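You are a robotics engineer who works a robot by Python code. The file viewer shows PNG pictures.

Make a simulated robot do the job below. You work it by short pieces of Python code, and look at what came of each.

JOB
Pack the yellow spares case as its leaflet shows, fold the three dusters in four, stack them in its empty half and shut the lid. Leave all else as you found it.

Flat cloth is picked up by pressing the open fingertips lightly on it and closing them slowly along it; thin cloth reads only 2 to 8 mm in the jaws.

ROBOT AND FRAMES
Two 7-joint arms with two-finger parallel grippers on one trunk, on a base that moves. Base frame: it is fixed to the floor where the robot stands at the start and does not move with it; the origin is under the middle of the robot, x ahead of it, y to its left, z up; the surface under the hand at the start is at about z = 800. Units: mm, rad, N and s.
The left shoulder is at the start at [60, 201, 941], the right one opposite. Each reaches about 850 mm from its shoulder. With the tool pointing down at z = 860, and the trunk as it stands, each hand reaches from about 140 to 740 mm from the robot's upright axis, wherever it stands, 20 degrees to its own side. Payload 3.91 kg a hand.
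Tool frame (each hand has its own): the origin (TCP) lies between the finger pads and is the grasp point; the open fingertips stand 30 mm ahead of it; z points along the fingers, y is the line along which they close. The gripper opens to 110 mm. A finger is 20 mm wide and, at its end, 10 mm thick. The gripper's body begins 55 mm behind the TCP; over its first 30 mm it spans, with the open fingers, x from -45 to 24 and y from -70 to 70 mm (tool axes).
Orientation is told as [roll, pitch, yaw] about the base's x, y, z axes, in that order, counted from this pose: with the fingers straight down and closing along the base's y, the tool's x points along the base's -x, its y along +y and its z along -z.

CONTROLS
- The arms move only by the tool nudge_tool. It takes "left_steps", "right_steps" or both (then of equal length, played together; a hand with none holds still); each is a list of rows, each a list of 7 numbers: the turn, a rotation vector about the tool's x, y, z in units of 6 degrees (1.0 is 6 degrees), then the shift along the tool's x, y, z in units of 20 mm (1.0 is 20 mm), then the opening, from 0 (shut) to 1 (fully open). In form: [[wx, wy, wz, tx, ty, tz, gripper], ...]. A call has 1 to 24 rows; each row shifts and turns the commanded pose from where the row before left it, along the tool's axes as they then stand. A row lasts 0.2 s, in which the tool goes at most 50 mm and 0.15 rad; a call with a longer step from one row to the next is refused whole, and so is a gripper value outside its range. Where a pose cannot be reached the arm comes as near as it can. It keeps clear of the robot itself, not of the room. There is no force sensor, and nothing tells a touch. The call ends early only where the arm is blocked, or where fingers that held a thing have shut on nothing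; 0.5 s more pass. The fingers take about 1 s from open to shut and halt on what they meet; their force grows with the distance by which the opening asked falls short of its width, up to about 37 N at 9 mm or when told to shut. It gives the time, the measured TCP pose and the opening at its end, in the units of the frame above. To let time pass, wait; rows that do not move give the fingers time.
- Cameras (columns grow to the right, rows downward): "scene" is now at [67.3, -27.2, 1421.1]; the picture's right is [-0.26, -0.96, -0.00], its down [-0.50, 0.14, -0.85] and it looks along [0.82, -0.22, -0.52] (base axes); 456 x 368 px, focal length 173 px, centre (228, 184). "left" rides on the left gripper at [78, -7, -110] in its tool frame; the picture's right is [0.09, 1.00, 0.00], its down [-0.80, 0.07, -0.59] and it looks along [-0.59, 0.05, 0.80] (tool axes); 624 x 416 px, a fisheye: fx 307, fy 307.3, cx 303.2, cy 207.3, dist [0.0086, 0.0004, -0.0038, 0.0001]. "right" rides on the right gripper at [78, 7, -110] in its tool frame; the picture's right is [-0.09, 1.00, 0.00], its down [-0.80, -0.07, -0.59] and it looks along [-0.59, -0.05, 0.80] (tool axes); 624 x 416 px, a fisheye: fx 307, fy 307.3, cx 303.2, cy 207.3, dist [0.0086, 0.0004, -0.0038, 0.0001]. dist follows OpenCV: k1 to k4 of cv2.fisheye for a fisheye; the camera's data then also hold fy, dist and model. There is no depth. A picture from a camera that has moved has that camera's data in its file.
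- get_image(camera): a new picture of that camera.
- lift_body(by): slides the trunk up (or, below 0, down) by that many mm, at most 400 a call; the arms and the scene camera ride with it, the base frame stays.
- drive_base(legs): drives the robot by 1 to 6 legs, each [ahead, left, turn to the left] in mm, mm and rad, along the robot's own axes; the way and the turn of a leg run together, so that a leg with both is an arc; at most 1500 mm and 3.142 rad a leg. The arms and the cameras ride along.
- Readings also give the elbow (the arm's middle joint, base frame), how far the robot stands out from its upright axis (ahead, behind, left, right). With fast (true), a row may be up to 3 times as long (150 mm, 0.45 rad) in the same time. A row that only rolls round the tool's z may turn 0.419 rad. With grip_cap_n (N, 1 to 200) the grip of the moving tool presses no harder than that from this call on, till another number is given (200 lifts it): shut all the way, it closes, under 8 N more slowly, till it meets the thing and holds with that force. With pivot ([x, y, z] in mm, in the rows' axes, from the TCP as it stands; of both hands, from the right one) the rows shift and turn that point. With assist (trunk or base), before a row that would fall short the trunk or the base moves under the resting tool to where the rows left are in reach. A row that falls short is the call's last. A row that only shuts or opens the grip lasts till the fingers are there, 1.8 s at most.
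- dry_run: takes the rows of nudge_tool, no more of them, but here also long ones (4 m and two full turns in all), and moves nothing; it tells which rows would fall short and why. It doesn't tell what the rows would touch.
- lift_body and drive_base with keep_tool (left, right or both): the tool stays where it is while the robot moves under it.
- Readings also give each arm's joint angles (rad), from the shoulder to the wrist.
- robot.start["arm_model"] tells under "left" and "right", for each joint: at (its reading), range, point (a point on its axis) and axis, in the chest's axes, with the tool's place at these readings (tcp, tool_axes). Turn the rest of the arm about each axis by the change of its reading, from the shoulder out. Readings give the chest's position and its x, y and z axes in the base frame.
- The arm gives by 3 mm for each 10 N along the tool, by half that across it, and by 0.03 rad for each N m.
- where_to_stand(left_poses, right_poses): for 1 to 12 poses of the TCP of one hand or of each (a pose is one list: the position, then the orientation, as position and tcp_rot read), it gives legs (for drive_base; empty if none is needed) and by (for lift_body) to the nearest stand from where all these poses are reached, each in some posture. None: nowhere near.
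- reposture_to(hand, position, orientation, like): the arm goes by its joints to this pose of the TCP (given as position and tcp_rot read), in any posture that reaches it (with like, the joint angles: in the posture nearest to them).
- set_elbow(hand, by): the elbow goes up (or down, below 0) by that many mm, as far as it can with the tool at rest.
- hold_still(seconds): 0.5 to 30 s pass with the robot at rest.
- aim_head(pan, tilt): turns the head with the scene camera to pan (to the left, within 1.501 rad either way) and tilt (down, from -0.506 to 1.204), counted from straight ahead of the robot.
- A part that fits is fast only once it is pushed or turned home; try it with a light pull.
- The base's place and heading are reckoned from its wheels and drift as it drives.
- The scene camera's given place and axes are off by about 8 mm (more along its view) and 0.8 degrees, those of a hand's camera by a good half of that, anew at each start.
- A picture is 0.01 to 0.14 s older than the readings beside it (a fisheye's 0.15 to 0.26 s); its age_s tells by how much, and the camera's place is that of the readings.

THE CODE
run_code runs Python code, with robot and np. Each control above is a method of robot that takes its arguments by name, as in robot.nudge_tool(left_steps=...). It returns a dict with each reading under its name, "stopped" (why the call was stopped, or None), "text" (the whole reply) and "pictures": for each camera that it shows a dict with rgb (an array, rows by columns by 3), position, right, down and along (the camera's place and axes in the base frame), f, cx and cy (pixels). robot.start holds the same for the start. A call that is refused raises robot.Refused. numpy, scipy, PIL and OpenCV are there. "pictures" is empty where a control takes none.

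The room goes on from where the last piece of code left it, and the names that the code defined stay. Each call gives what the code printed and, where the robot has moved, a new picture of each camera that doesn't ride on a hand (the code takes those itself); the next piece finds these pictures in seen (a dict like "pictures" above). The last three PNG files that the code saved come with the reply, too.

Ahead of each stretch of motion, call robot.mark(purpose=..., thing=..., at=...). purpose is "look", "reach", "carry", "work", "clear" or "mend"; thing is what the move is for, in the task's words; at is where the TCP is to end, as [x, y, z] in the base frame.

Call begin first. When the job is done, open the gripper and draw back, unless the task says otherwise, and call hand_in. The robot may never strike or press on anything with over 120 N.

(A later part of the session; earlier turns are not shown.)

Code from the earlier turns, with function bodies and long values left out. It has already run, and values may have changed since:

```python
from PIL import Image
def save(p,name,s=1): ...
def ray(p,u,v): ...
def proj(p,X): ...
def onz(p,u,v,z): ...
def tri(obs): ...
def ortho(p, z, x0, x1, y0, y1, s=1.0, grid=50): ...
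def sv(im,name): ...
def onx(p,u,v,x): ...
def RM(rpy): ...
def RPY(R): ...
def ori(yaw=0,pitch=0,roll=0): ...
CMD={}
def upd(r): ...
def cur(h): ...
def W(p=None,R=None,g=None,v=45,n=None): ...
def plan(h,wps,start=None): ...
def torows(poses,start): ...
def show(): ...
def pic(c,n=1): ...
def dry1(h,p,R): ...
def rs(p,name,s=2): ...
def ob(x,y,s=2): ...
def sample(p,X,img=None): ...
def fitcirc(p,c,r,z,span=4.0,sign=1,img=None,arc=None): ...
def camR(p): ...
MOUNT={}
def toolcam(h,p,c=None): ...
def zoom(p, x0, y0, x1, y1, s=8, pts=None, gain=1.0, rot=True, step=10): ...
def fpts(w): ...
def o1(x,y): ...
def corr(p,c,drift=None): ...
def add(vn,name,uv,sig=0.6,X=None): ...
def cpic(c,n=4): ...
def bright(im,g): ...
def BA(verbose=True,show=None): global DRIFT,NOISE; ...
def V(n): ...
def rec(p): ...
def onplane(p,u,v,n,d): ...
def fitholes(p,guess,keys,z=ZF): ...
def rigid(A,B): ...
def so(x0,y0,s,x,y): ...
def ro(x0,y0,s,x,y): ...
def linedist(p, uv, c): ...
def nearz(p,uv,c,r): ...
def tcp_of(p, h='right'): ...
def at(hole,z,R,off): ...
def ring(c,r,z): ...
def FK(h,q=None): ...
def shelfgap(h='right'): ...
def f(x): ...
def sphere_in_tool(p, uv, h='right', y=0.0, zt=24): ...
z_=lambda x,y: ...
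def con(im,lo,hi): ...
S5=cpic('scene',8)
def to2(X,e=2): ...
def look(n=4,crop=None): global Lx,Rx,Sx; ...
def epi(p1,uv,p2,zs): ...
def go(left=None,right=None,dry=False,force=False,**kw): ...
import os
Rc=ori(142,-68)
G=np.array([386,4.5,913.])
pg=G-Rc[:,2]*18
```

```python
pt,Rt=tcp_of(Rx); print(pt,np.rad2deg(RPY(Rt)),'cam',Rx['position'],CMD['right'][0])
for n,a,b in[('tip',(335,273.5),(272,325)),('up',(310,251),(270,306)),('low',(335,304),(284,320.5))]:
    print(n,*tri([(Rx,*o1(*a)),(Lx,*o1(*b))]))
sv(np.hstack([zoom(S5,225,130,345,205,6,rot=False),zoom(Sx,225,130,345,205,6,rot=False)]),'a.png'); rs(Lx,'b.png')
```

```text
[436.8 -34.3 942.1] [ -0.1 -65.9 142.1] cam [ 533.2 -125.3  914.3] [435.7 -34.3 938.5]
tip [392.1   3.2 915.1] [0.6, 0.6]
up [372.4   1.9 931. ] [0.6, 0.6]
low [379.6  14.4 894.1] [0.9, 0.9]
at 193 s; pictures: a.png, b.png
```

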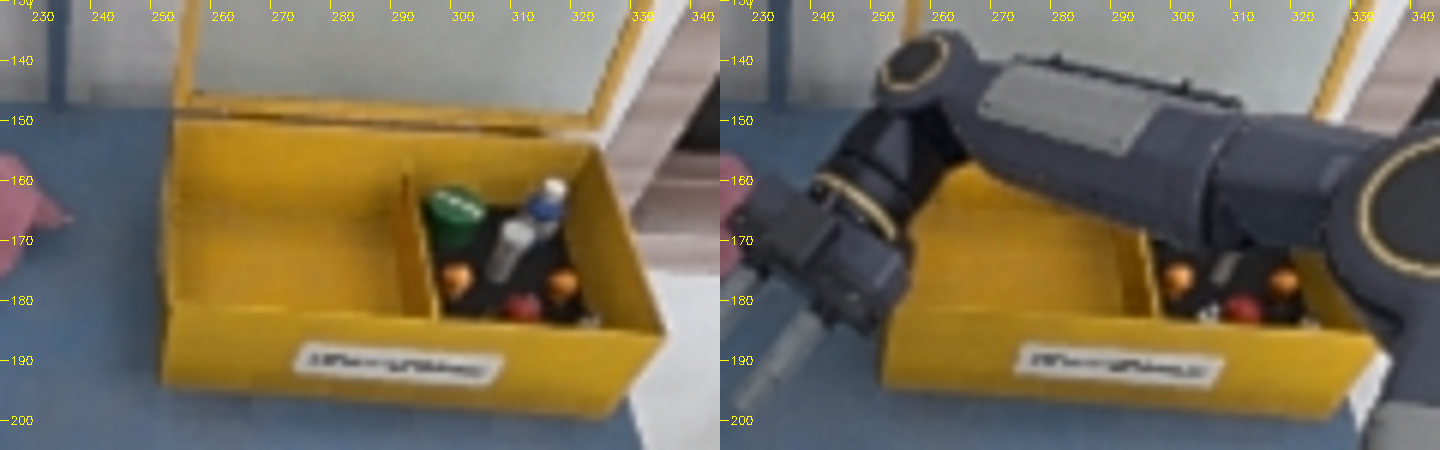

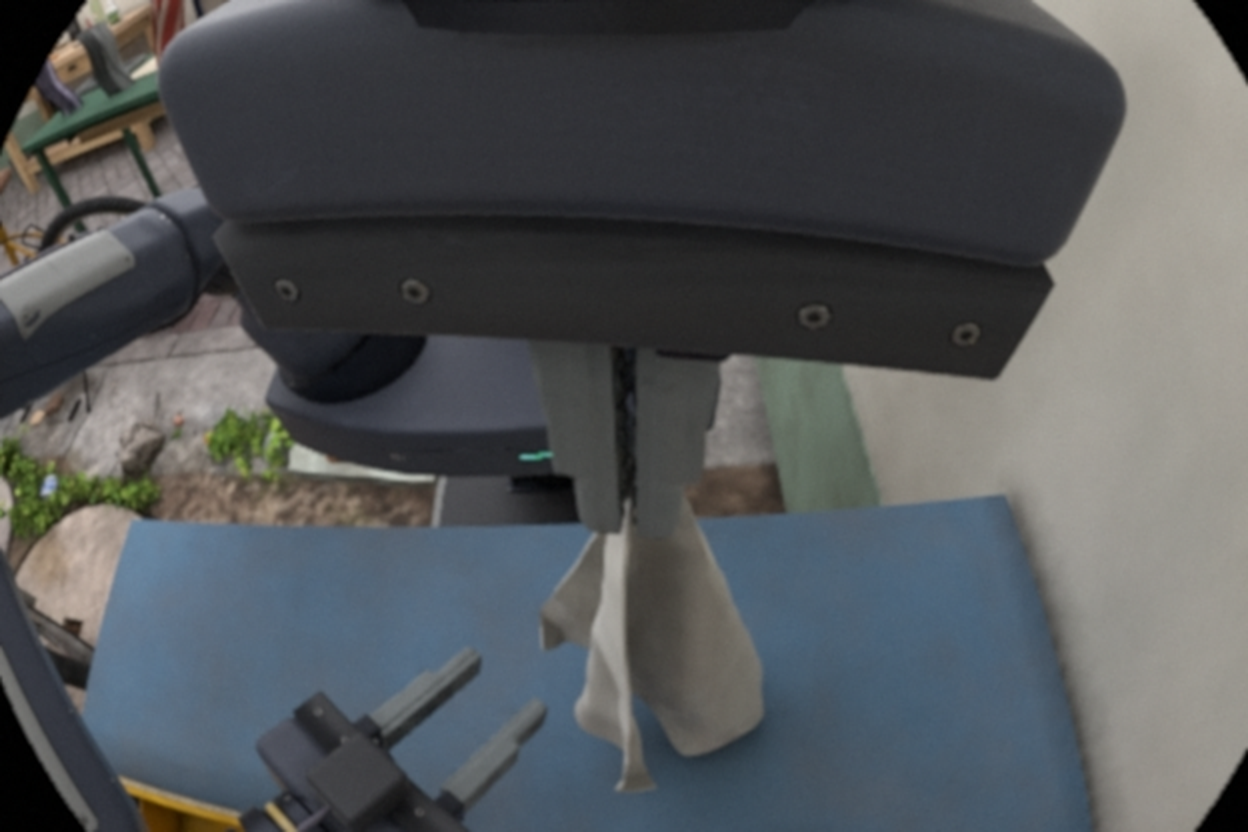

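```python
def boxpts(lo,hi,n=3):
    return np.stack(np.meshgrid(*[np.linspace(a,b,k) for a,b,k in zip(lo,hi,n if hasattr(n,'__len__') else [n]*3)]),-1).reshape(-1,3)
def handpts(h,w):
    t,Rm=MOUNT[h]
    cam=t+boxpts([-19,-19,-34],[19,19,2],4)@Rm.T
    a=np.linspace(0,2*np.pi,12,endpoint=False)
    cyl=np.array([[45*np.cos(b),45*np.sin(b),z] for b in a for z in np.linspace(-125,-245,6)])
    fing=np.vstack([boxpts([-10,s*w/2,30],[10,s*(w/2+10),3],(2,2,3)) for s in(1,-1)]+[boxpts([-10,s*w/2,3],[10,s*(w/2+14),-55],(2,2,5)) for s in(1,-1)])
    return {'cam':cam,'body':boxpts([-45,-70,-55],[24,70,-125],(5,11,4)),'wrist':cyl,'finger':fing}
OBST={'caseF':([518,-468,800],[523,-134,899]),'caseL':([518,-139,800],[716,-134,899]),'caseR':([518,-469,800],[716,-464,899]),'caseB':([711,-469,800],[716,-134,899]),
 'div':([518,-335,800],[716,-330,858]),'shelf':([638,-62,1122],[860,398,1142]),'brkR':([650,-45,1105],[860,-15,1122]),'brkL':([650,345,1105],[860,385,1122]),'wall':([-500,428,0],[900,600,2000]),'back':([850,-900,0],[950,600,2000]),'rack':([541,149,800],[800,199,824]),'table':([248,-488,740],[850,428,799])}
for i in range(8):
    z=900+i*28; x=718+i*6.5; OBST[f'lid{i}']=([x,-470,z],[x+14,-134,z+28])
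    z=1142+i*33; x=640+i*20; OBST[f'leaf{i}']=([x,-50,z],[860,375,z+33])
def gaps(h,poses,lim=12,skip=()):
    best={}
    for i,(p,R,g) in enumerate(poses):
        for part,X in handpts(h,110*g).items():
            Xw=p+X@R.T
            for n,(lo,hi) in OBST.items():
                if n in skip or (n=='table' and part=='finger'): continue
                d=np.linalg.norm(np.maximum(0,np.maximum(np.array(lo)-Xw,Xw-np.array(hi))),axis=1).min()
                if d<lim and d<best.get((part,n),(1e9,))[0]: best[(part,n)]=(round(float(d),1),i)
    return best
print(gaps('right',[(*cur('right'),0.34)]))
Rc=ori(142,-65); G=np.array([381,6.5,913.]); pg=G-Rc[:,2]*18
w=[W(pg+[22,-17,22],Rc,g=0.36,v=12),W(pg,v=12)]
print(gaps('right',plan('right',w)))
go(right=w,quiet=True)
Rq=cpic('right',2); Lq=cpic('left',2)
sv(np.hstack([con(zoom(Rq,250,170,420,340,4),20,180),con(zoom(Lq,225,235,395,405,4),20,190)]),'a.png'); show()
```

```text
{('cam', 'caseF'): (0.0, 0), ('cam', 'caseL'): (0.0, 0)}
{('cam', 'caseF'): (0.0, 0), ('cam', 'caseL'): (0.0, 0)}
left [ 409.6   55.2 1160.1] [  0.1  -0.2 171.7] w 2.7 elbow [132.0, 197.0, 1333.0] q [-0.482, 0.232, -0.005, 1.391, -0.309, 1.679, -2.812]
right [391.   -1.7 920.5] [  0.4 -67.6 141.8] w 40.3 elbow [368.0, -342.0, 1135.0] q [0.03, 1.161, 0.593, 1.347, 0.197, 1.398, -1.984]
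t 194.8 base [-1.8, -80.6, -0.012] chest [2.7, -82.3, 1011.2]
at 195 s; pictures: scene, a.png
```

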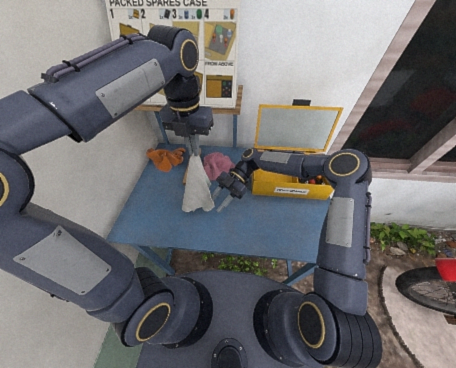

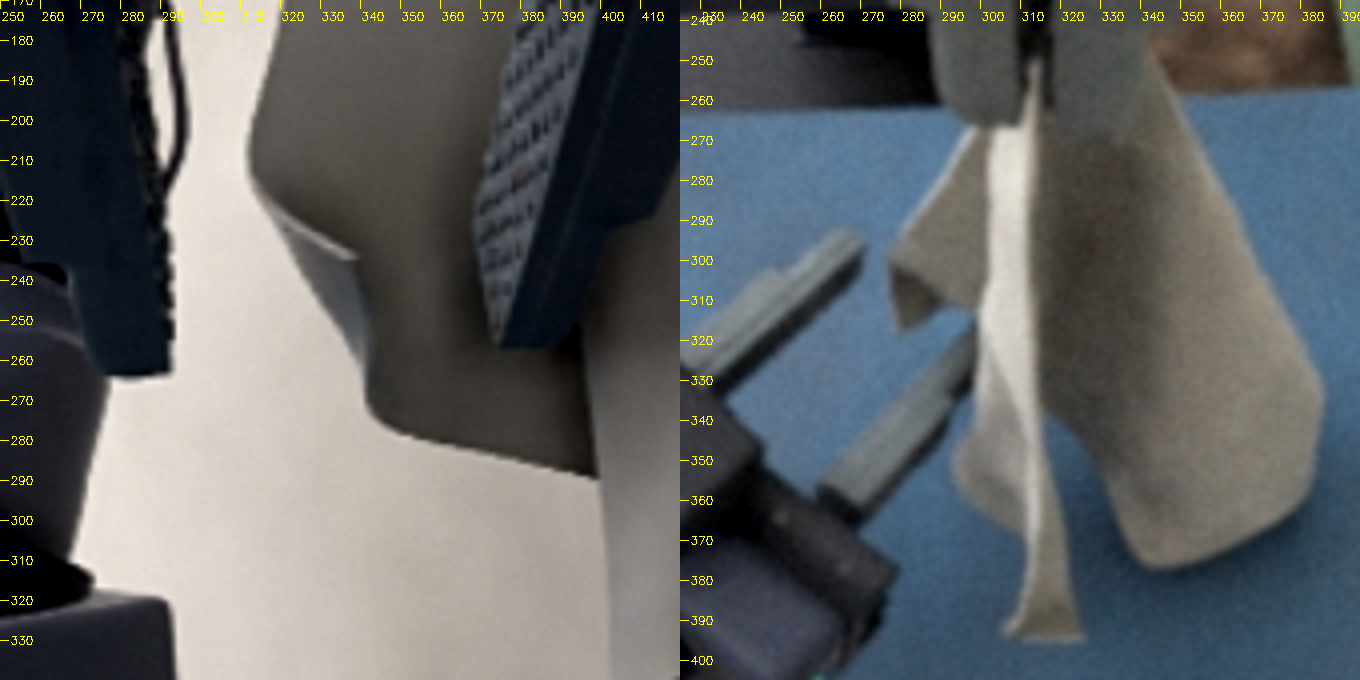

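```python
pt,Rt=tcp_of(Rq)
for n,a,b in[('tip',(339,235),(281,317.5)),('up',(312,208),(277,301)),('low',(342,273),(289,311))]:
    X,e=tri([(Rq,*o1(*a)),(Lq,*o1(*b))]); print(n,X,e,'tool',Rt.T@(X-pt))
```

```text
tip [380.8  12.5 912.8] [1.4, 1.4] tool [ 1.9 -4.1 18.4]
up [365.3   9.4 929.8] [1.5, 1.5] tool [-17.8   7.9  21.5]
low [368.2  22.  895.2] [0.2, 0.2] tool [12.1 -4.  39.7]
at 195 s; pictures: none, as the robot has not moved
```

```python
p,R=CMD['right']
go(right=[W(p+R@[0,0,14],g=0.2,n=3),W(g=0.0,n=3),W(g=0)],cmd=True,grip_cap_n=200)
look(3)
sv(np.hstack([con(zoom(Rx,250,170,420,340,4),20,180),con(zoom(Lx,225,235,395,405,4),20,190)]),'a.png')
```

```text
rows 7
left [ 409.6   55.2 1160. ] [  0.1  -0.2 171.7] w 2.7 elbow [132.0, 197.0, 1333.0] q [-0.482, 0.232, -0.005, 1.391, -0.309, 1.679, -2.812]
right [380.9   6.2 914.6] [  0.2 -67.3 142. ] w 1.5 elbow [369.0, -339.0, 1135.0] q [0.021, 1.164, 0.595, 1.382, 0.197, 1.353, -1.986]
t 199.0 base [-1.7, -80.6, -0.012] chest [2.7, -82.3, 1011.2]
at 199 s; pictures: scene, a.png
```

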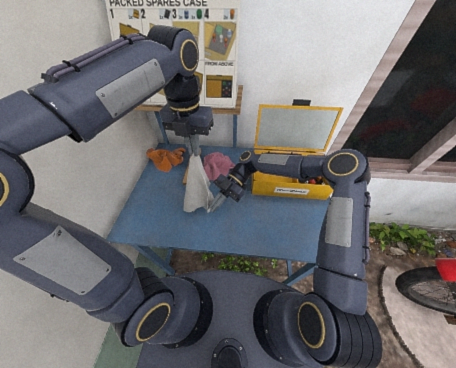

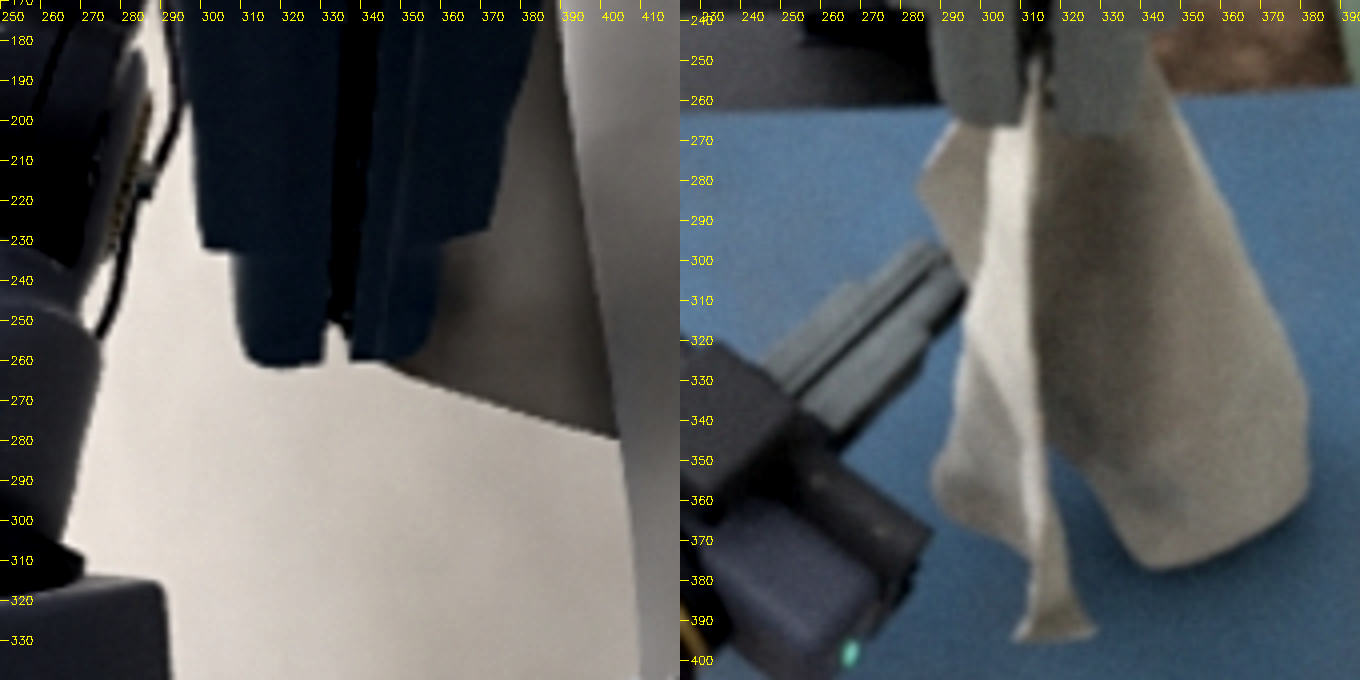

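```python
p,R=CMD['right']
robot.mark(purpose='work',thing='grey duster',at=(p+[10,-35,18]).tolist())
w=[W(p+[10,-35,18],ori(135,-60),v=12)]
print(gaps('right',plan('right',w)))
go(right=w,cmd=True)
look(3)
sv(np.hstack([zoom(Rx,250,170,420,340,4,gain=1.8),con(zoom(Lx,205,235,375,405,4),20,190)]),'a.png'); sv(con(zoom(Sx,175,150,250,220,12,rot=False,step=5),30,230),'c.png')
```

```text
{('cam', 'caseF'): (0.1, 3), ('cam', 'caseL'): (3.3, 3)}
rows 4
left [ 409.7   55.1 1160. ] [  0.1  -0.2 171.7] w 2.7 elbow [132.0, 197.0, 1333.0] q [-0.482, 0.232, -0.005, 1.391, -0.309, 1.679, -2.812]
right [392.  -29.9 931.7] [  1.2 -62.5 134.2] w 1.5 elbow [344.0, -373.0, 1169.0] q [0.096, 1.016, 0.583, 1.491, 0.202, 1.281, -1.951]
t 200.4 base [-1.7, -80.6, -0.012] chest [2.6, -82.4, 1011.2]
at 201 s; pictures: scene, a.png, c.png
```

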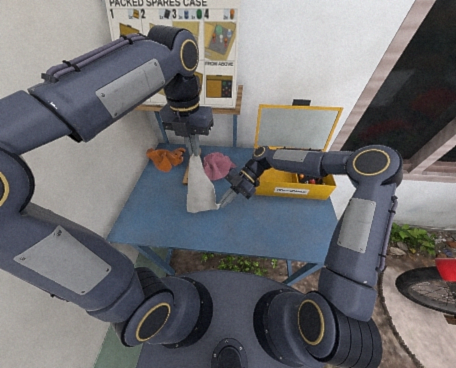

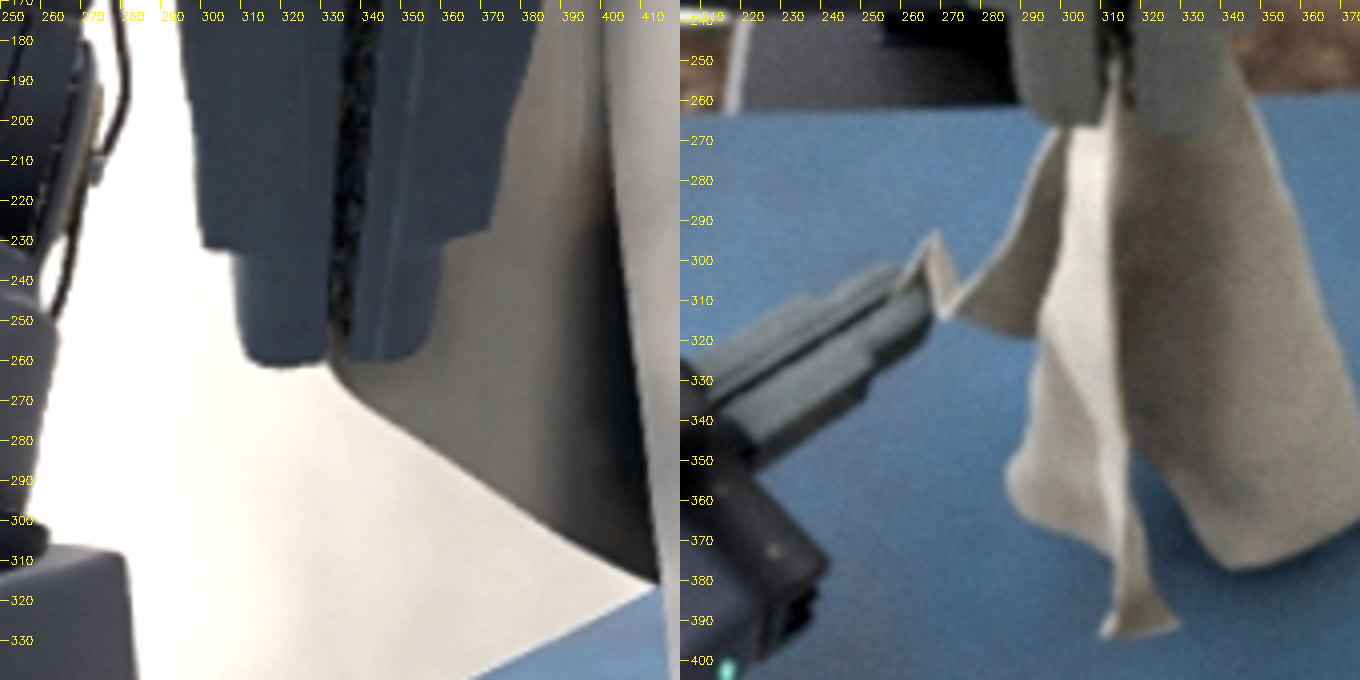

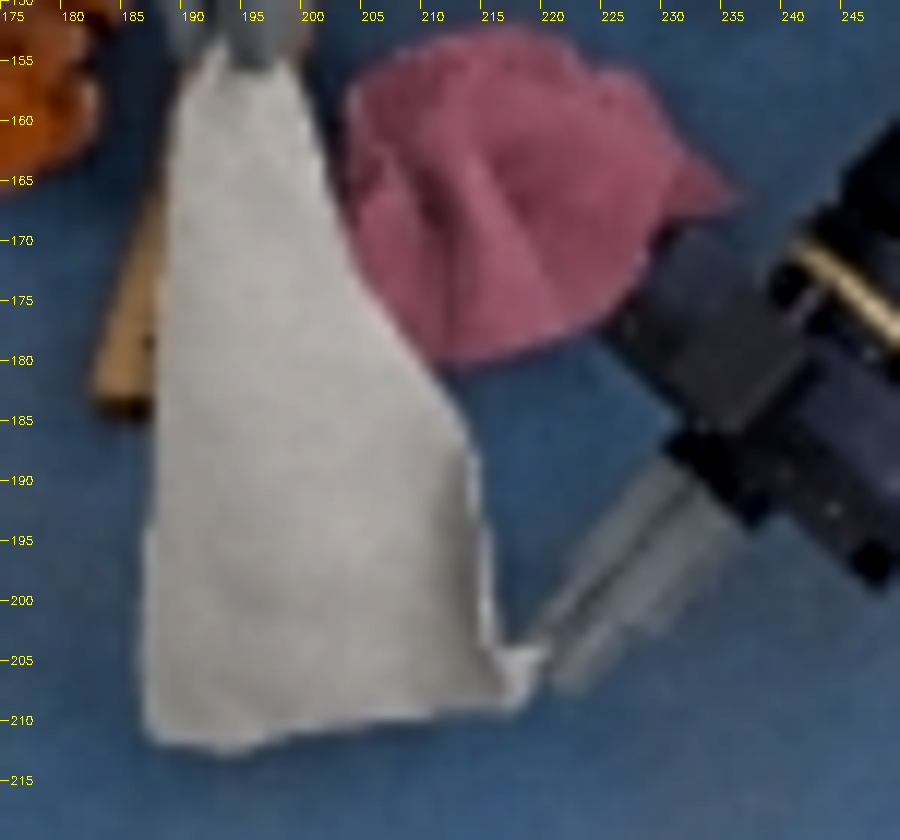

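```python
def Tp(tip,R): return np.array(tip,float)-30*R[:,2]
def tip(h): p,R=cur(h); return p+30*R[:,2]
def WT(t,R,**k): return W(Tp(t,R),R,**k)
print(tip('left'),tip('right'),np.linalg.norm(tip('left')-tip('right')))
Rl=ori(-90,-35); Rr=ori(90,-15)
robot.mark(purpose='work',thing='grey duster',at=Tp([340,-50,1105],Rr).tolist())
lw=[WT([385,100,1135],ori(-140,-15),n=8),WT([340,155,1105],Rl,n=9),W(n=2)]
rw=[WT([355,-40,1000],ori(110,-40),n=8),WT([340,-50,1105],Rr,n=9),W(n=2)]
print(gaps('right',plan('right',rw)),gaps('left',plan('left',lw)))
go(left=lw,right=rw)
look(3); rs(Rx,'a.png'); rs(Lx,'b.png'); sv(zoom(Sx,130,110,280,260,7,rot=False),'c.png')
```

```text
[ 409.6   55.1 1130. ] [373.  -11.3 917.9] 225.26101926513448
{} {}
rows 19
left [ 339.4  172.  1129.8] [  0. -35. -90.] w 2.7 elbow [31.0, 238.0, 1326.0] q [-0.15, -0.096, -0.342, 1.684, 0.223, 1.59, -1.754]
right [ 339.4  -57.1 1134. ] [  0.  -14.9  89.8] w 1.5 elbow [147.0, -358.0, 1329.0] q [-0.433, 0.293, 0.443, 1.574, -0.185, 1.374, -0.668]
t 205.0 base [-1.8, -80.6, -0.012] chest [1.7, -82.0, 1011.2]
at 205 s; pictures: scene, a.png, b.png, c.png
```

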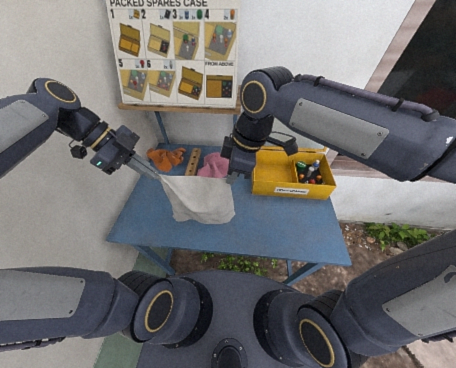

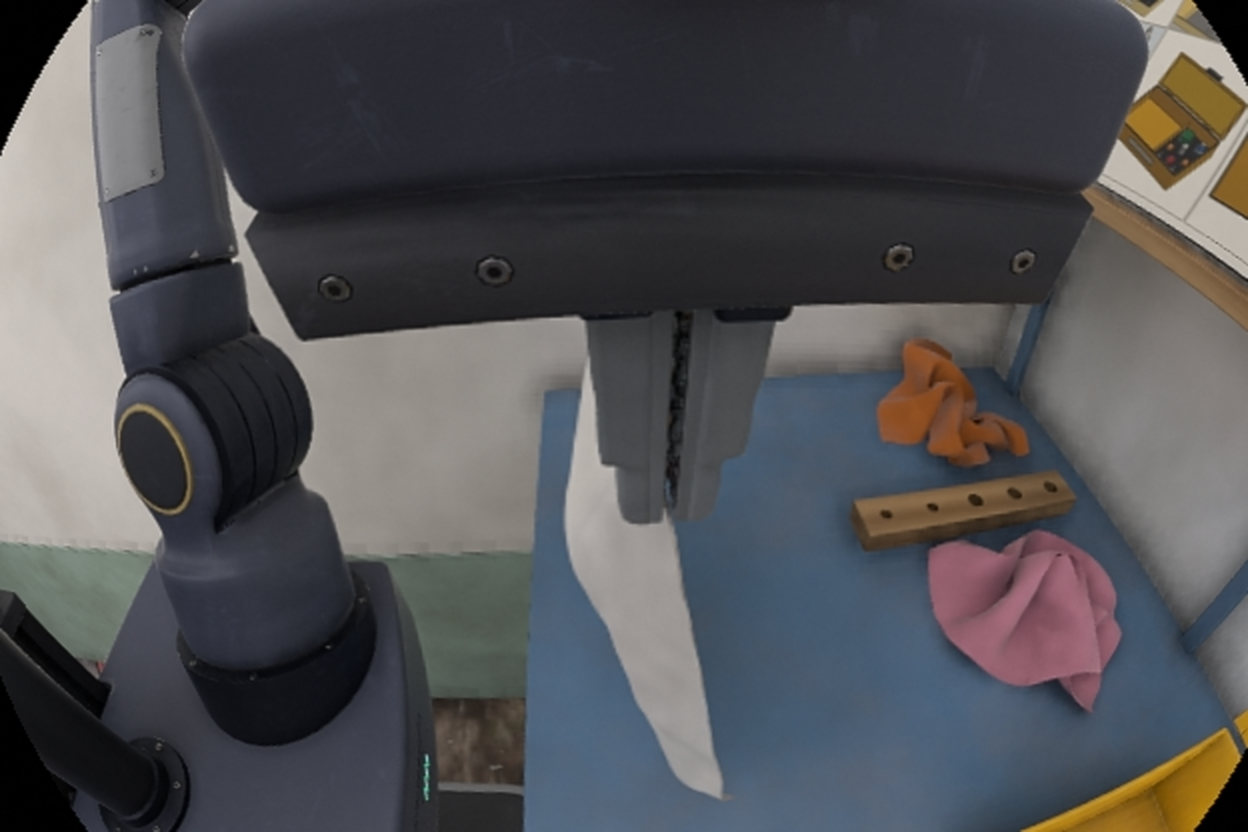

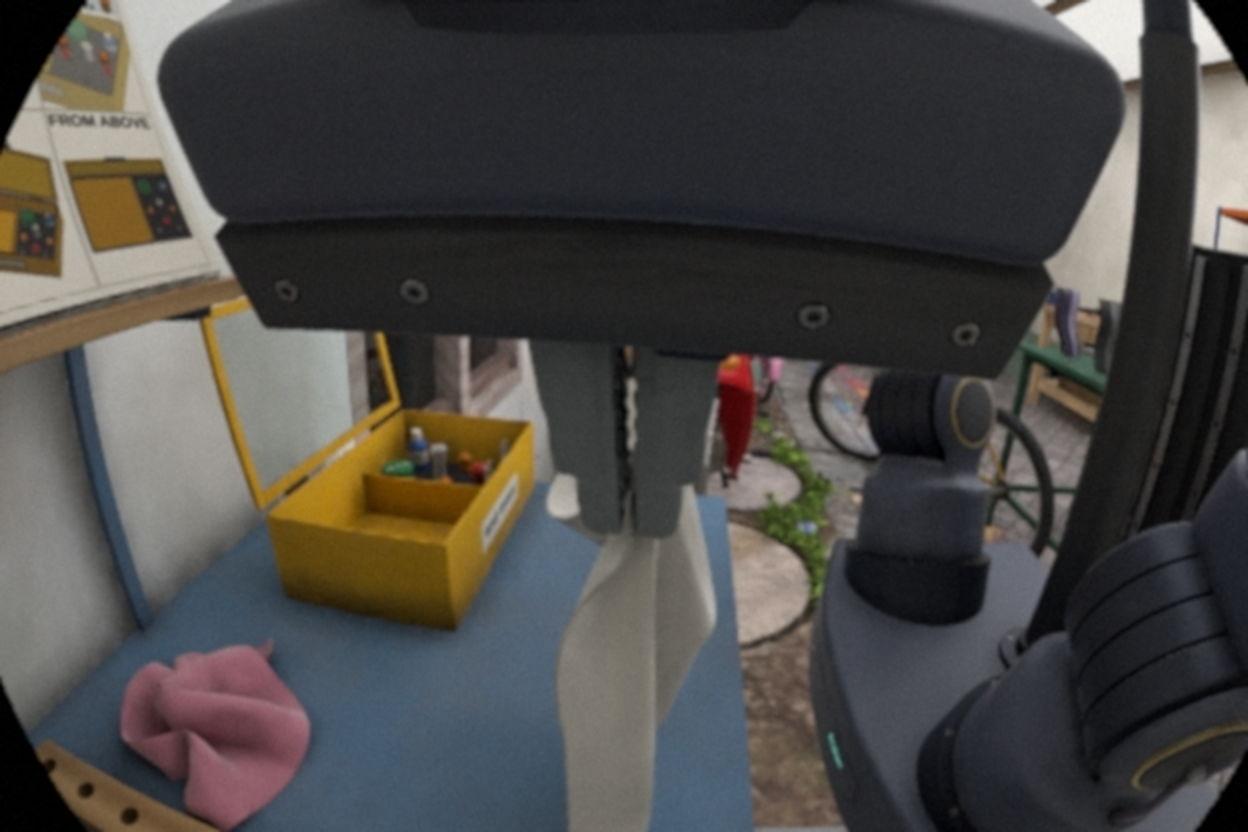

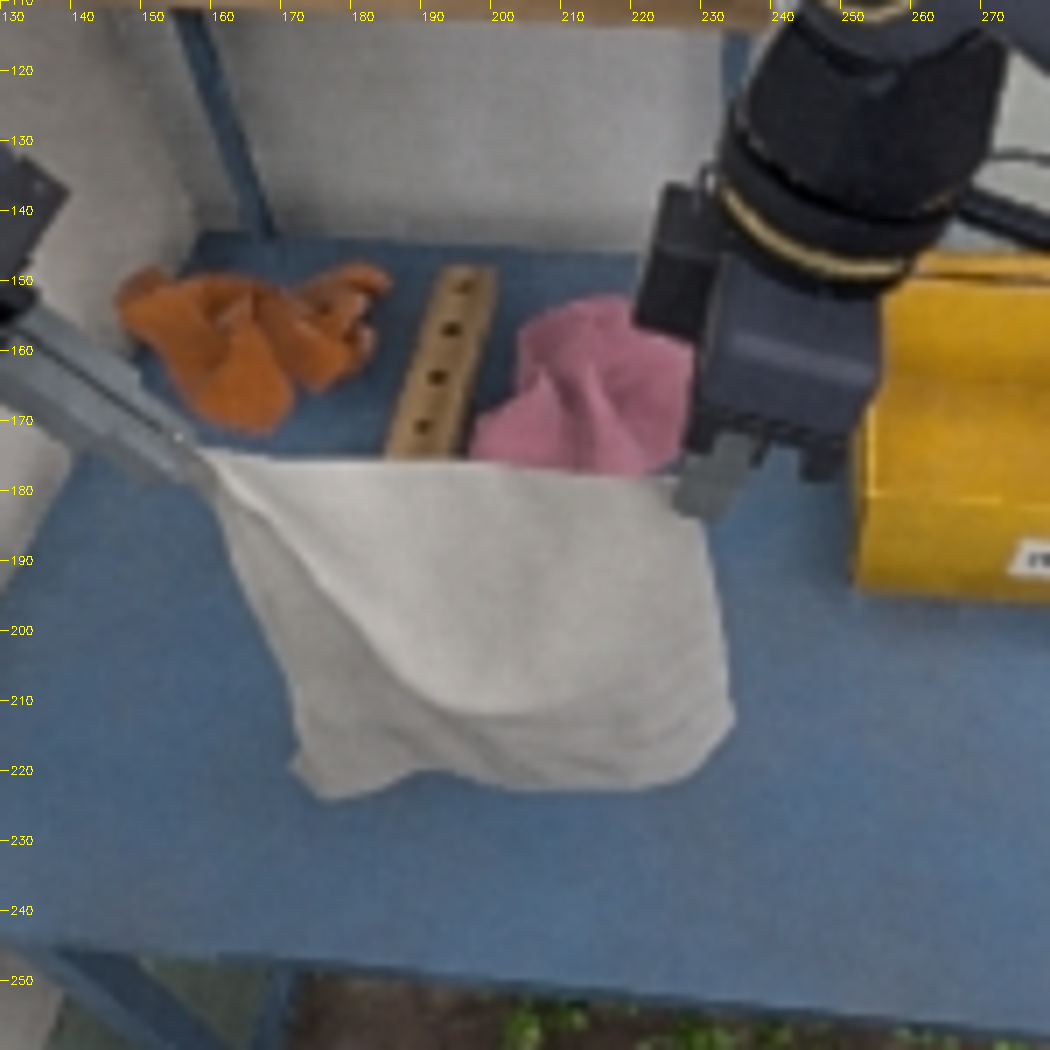

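```python
robot.mark(purpose='work',thing='grey duster',at=Tp([225,-72,1000],Rr).tolist())
lw=[WT([275,152,1100],Rl,v=22),WT([228,153,1070],Rl,v=18),WT([225,153,1000],Rl,v=18),W(n=2)]
rw=[WT([275,-71,1100],Rr,n=3),WT([228,-73,1070],Rr,n=4),WT([225,-73,1000],Rr,n=4),W(n=2)]
print(len(plan('left',lw)),len(plan('right',rw)),gaps('right',plan('right',rw)),gaps('left',plan('left',lw)))
go(left=lw,right=rw)
look(3); rs(Rx,'a.png'); rs(Lx,'b.png'); sv(zoom(Sx,110,170,290,310,6,rot=False),'c.png')
```

```text
13 13 {} {}
rows 13
left [ 225.2  169.1 1024.3] [  0.  -35.  -90.1] w 2.7 elbow [-67.0, 247.0, 1296.0] q [-0.169, -0.401, -0.506, 2.201, 0.061, 1.37, -1.874]
right [ 225.   -80.8 1028.5] [ -0.2 -15.   90.3] w 1.5 elbow [80.0, -390.0, 1332.0] q [-0.452, 0.072, 0.49, 2.15, -0.101, 1.002, -0.585]
t 209.0 base [-1.8, -80.6, -0.012] chest [1.1, -82.1, 1011.3]
at 209 s; pictures: scene, a.png, b.png, c.png
```

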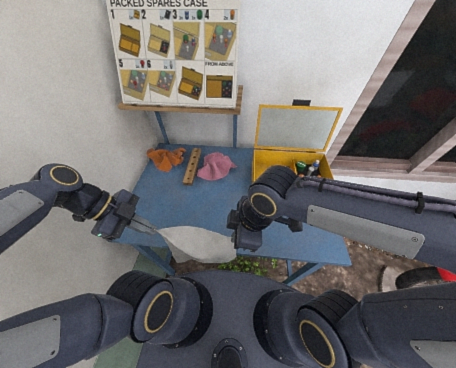

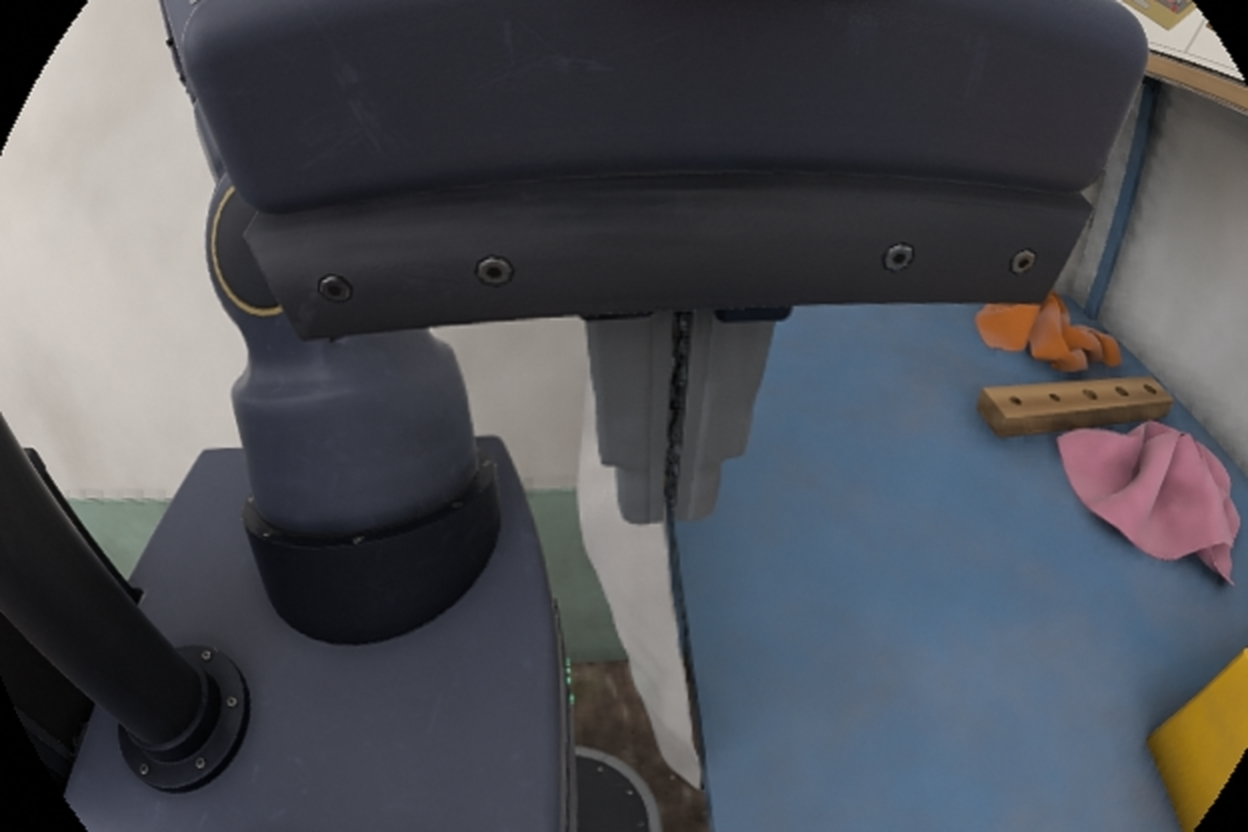

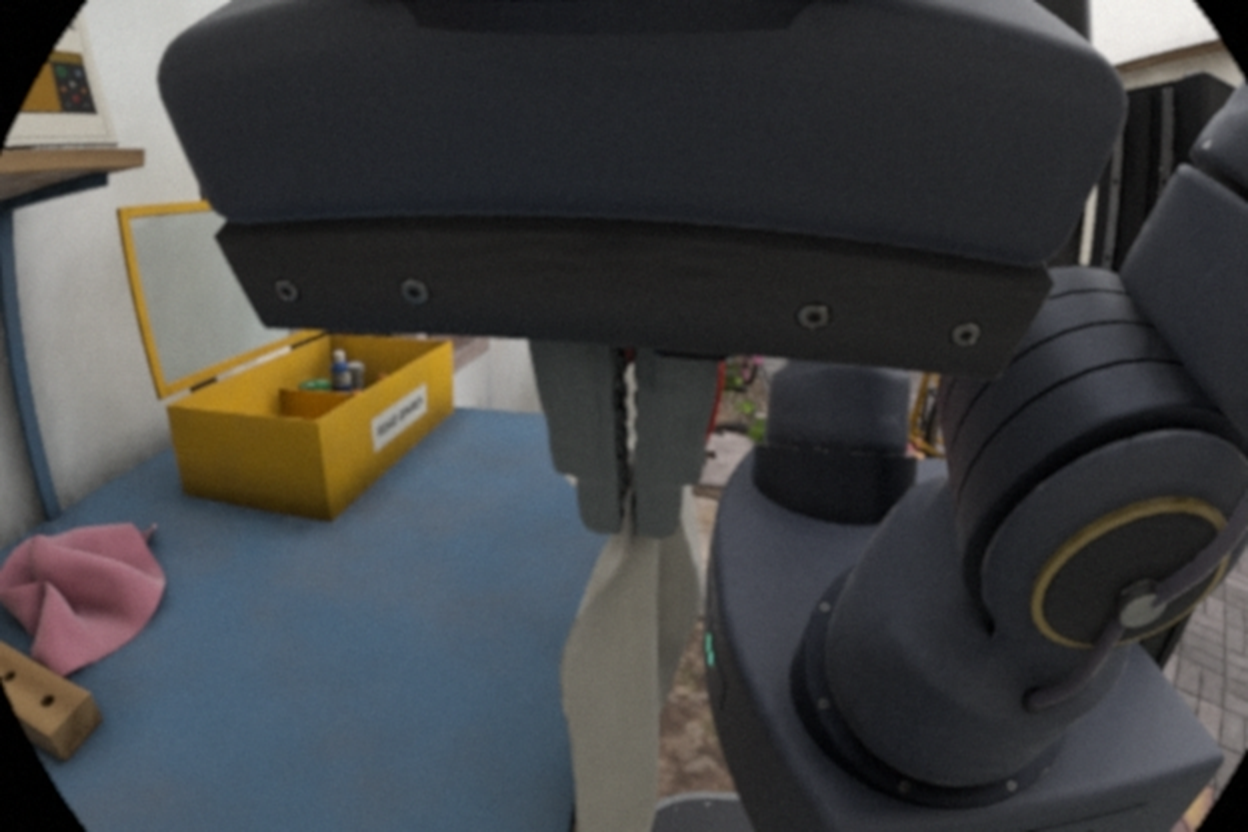

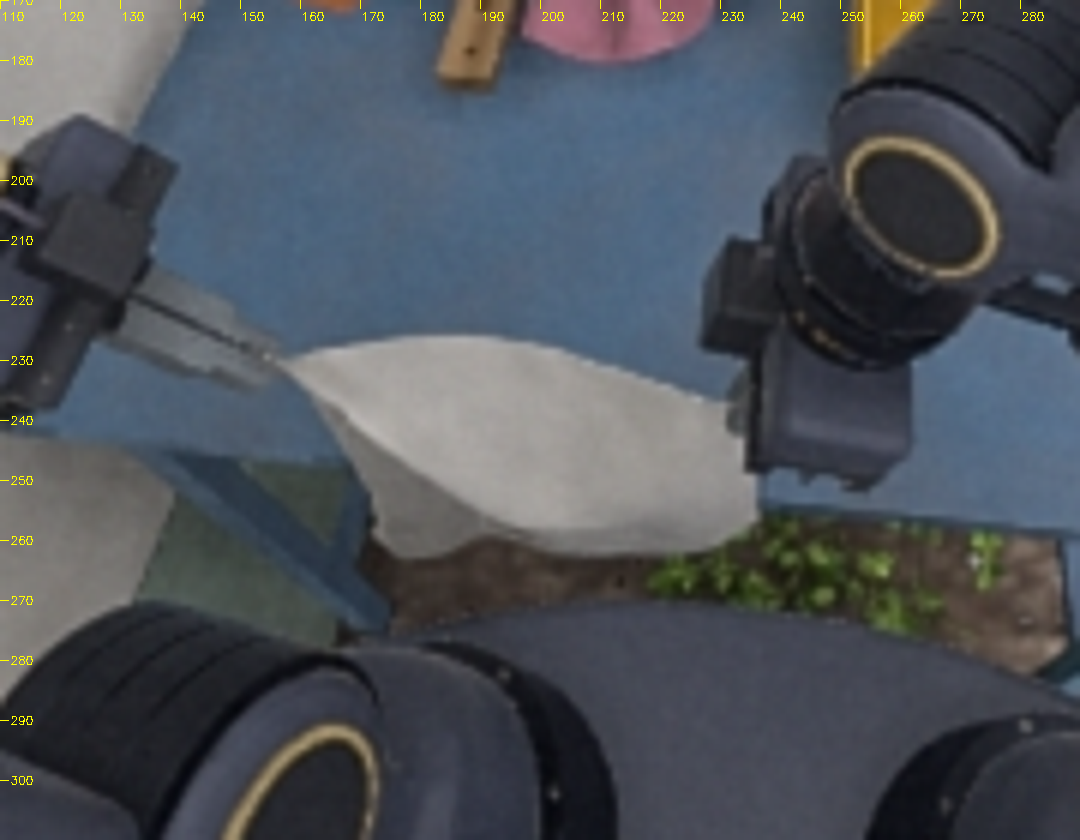

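```python
path=[(290,965),(400,905),(480,880),(535,872)]
robot.mark(purpose='work',thing='grey duster',at=Tp([535,-76,872],Rr).tolist())
lw=[WT([x,157,z],Rl,n=n) for (x,z),n in zip(path,(3,5,4,3))]
rw=[WT([x,-76,z],Rr,n=n) for (x,z),n in zip(path,(3,5,4,3))]
print(gaps('right',plan('right',rw)),gaps('left',plan('left',lw)))
go(left=lw,right=rw)
look(3); rs(Rx,'a.png'); rs(Lx,'b.png'); sv(con(ortho(Sx,802,240,620,-160,240,2.6,grid=50),20,220),'c.png')
```

```text
{} {}
rows 15
left [534.8 175.3 897.4] [  0.  -35.  -90.1] w 2.7 elbow [293.0, 201.0, 1245.0] q [-0.003, 0.749, -0.511, 1.367, 0.613, 1.267, -2.21]
right [535.6 -84.6 901.3] [ -0.1 -14.9  89.9] w 1.5 elbow [313.0, -316.0, 1232.0] q [-0.187, 0.871, 0.271, 1.37, -0.353, 0.979, -1.005]
t 213.0 base [-1.8, -80.6, -0.012] chest [3.0, -82.0, 1011.3]
at 213 s; pictures: scene, a.png, b.png, c.png
```

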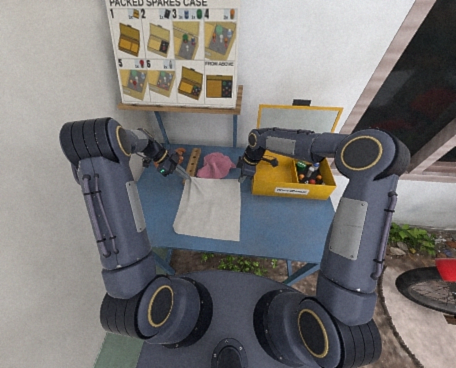

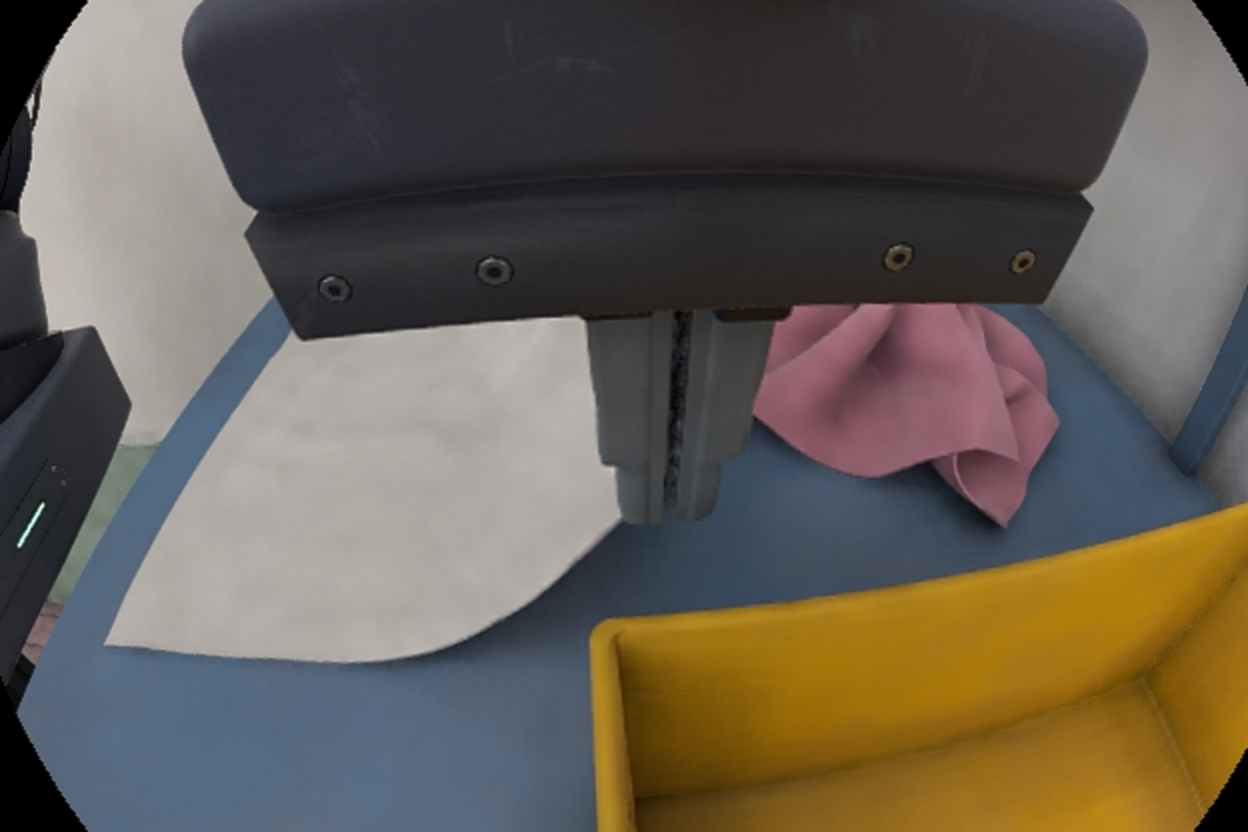

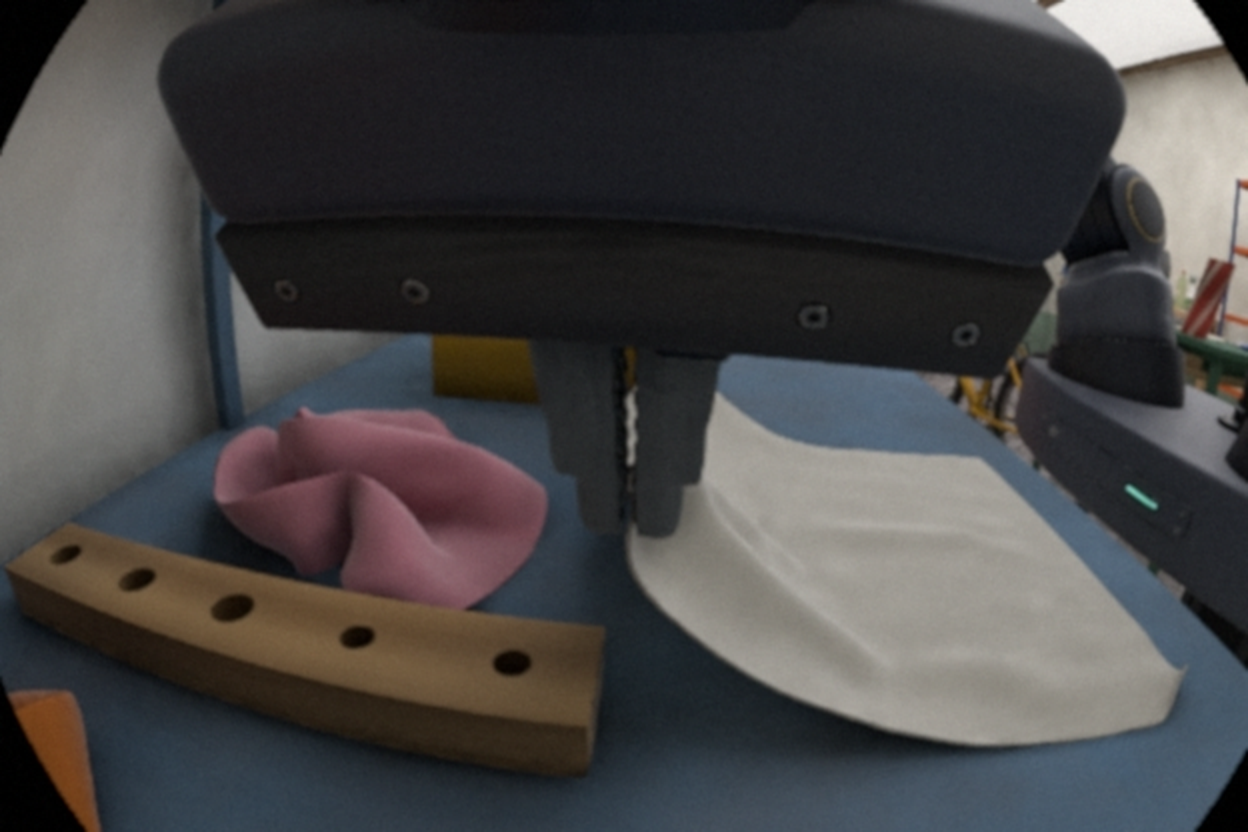

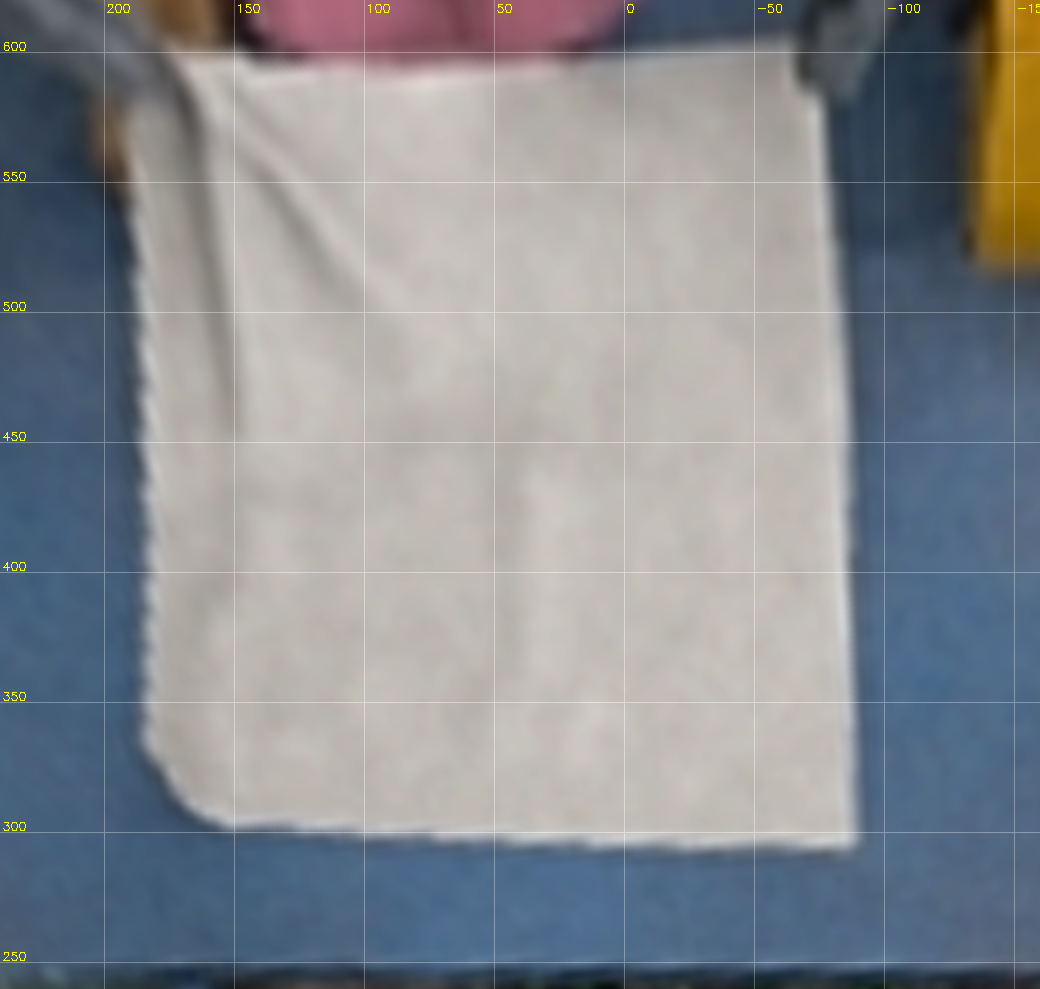

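```python
look(8)
sv(con(zoom(Lx,530,290,610,385,11),30,190),'a.png'); sv(con(zoom(Sx,165,205,205,245,20,rot=False,step=5),30,230),'b.png')
print('B',tri([(Rx,*ob(105,646)),(Lx,*ob(981,458))]))
sv(np.hstack([con(ortho(Lx,802,260,560,-120,220,2.2,grid=50),20,200),con(ortho(Rx,802,260,560,-120,220,2.2,grid=50),20,220)]),'c.png')
```

```text
B (array([294. , -88.5, 801.5]), [0.4, 0.4])
at 213 s; pictures: a.png, b.png, c.png
```

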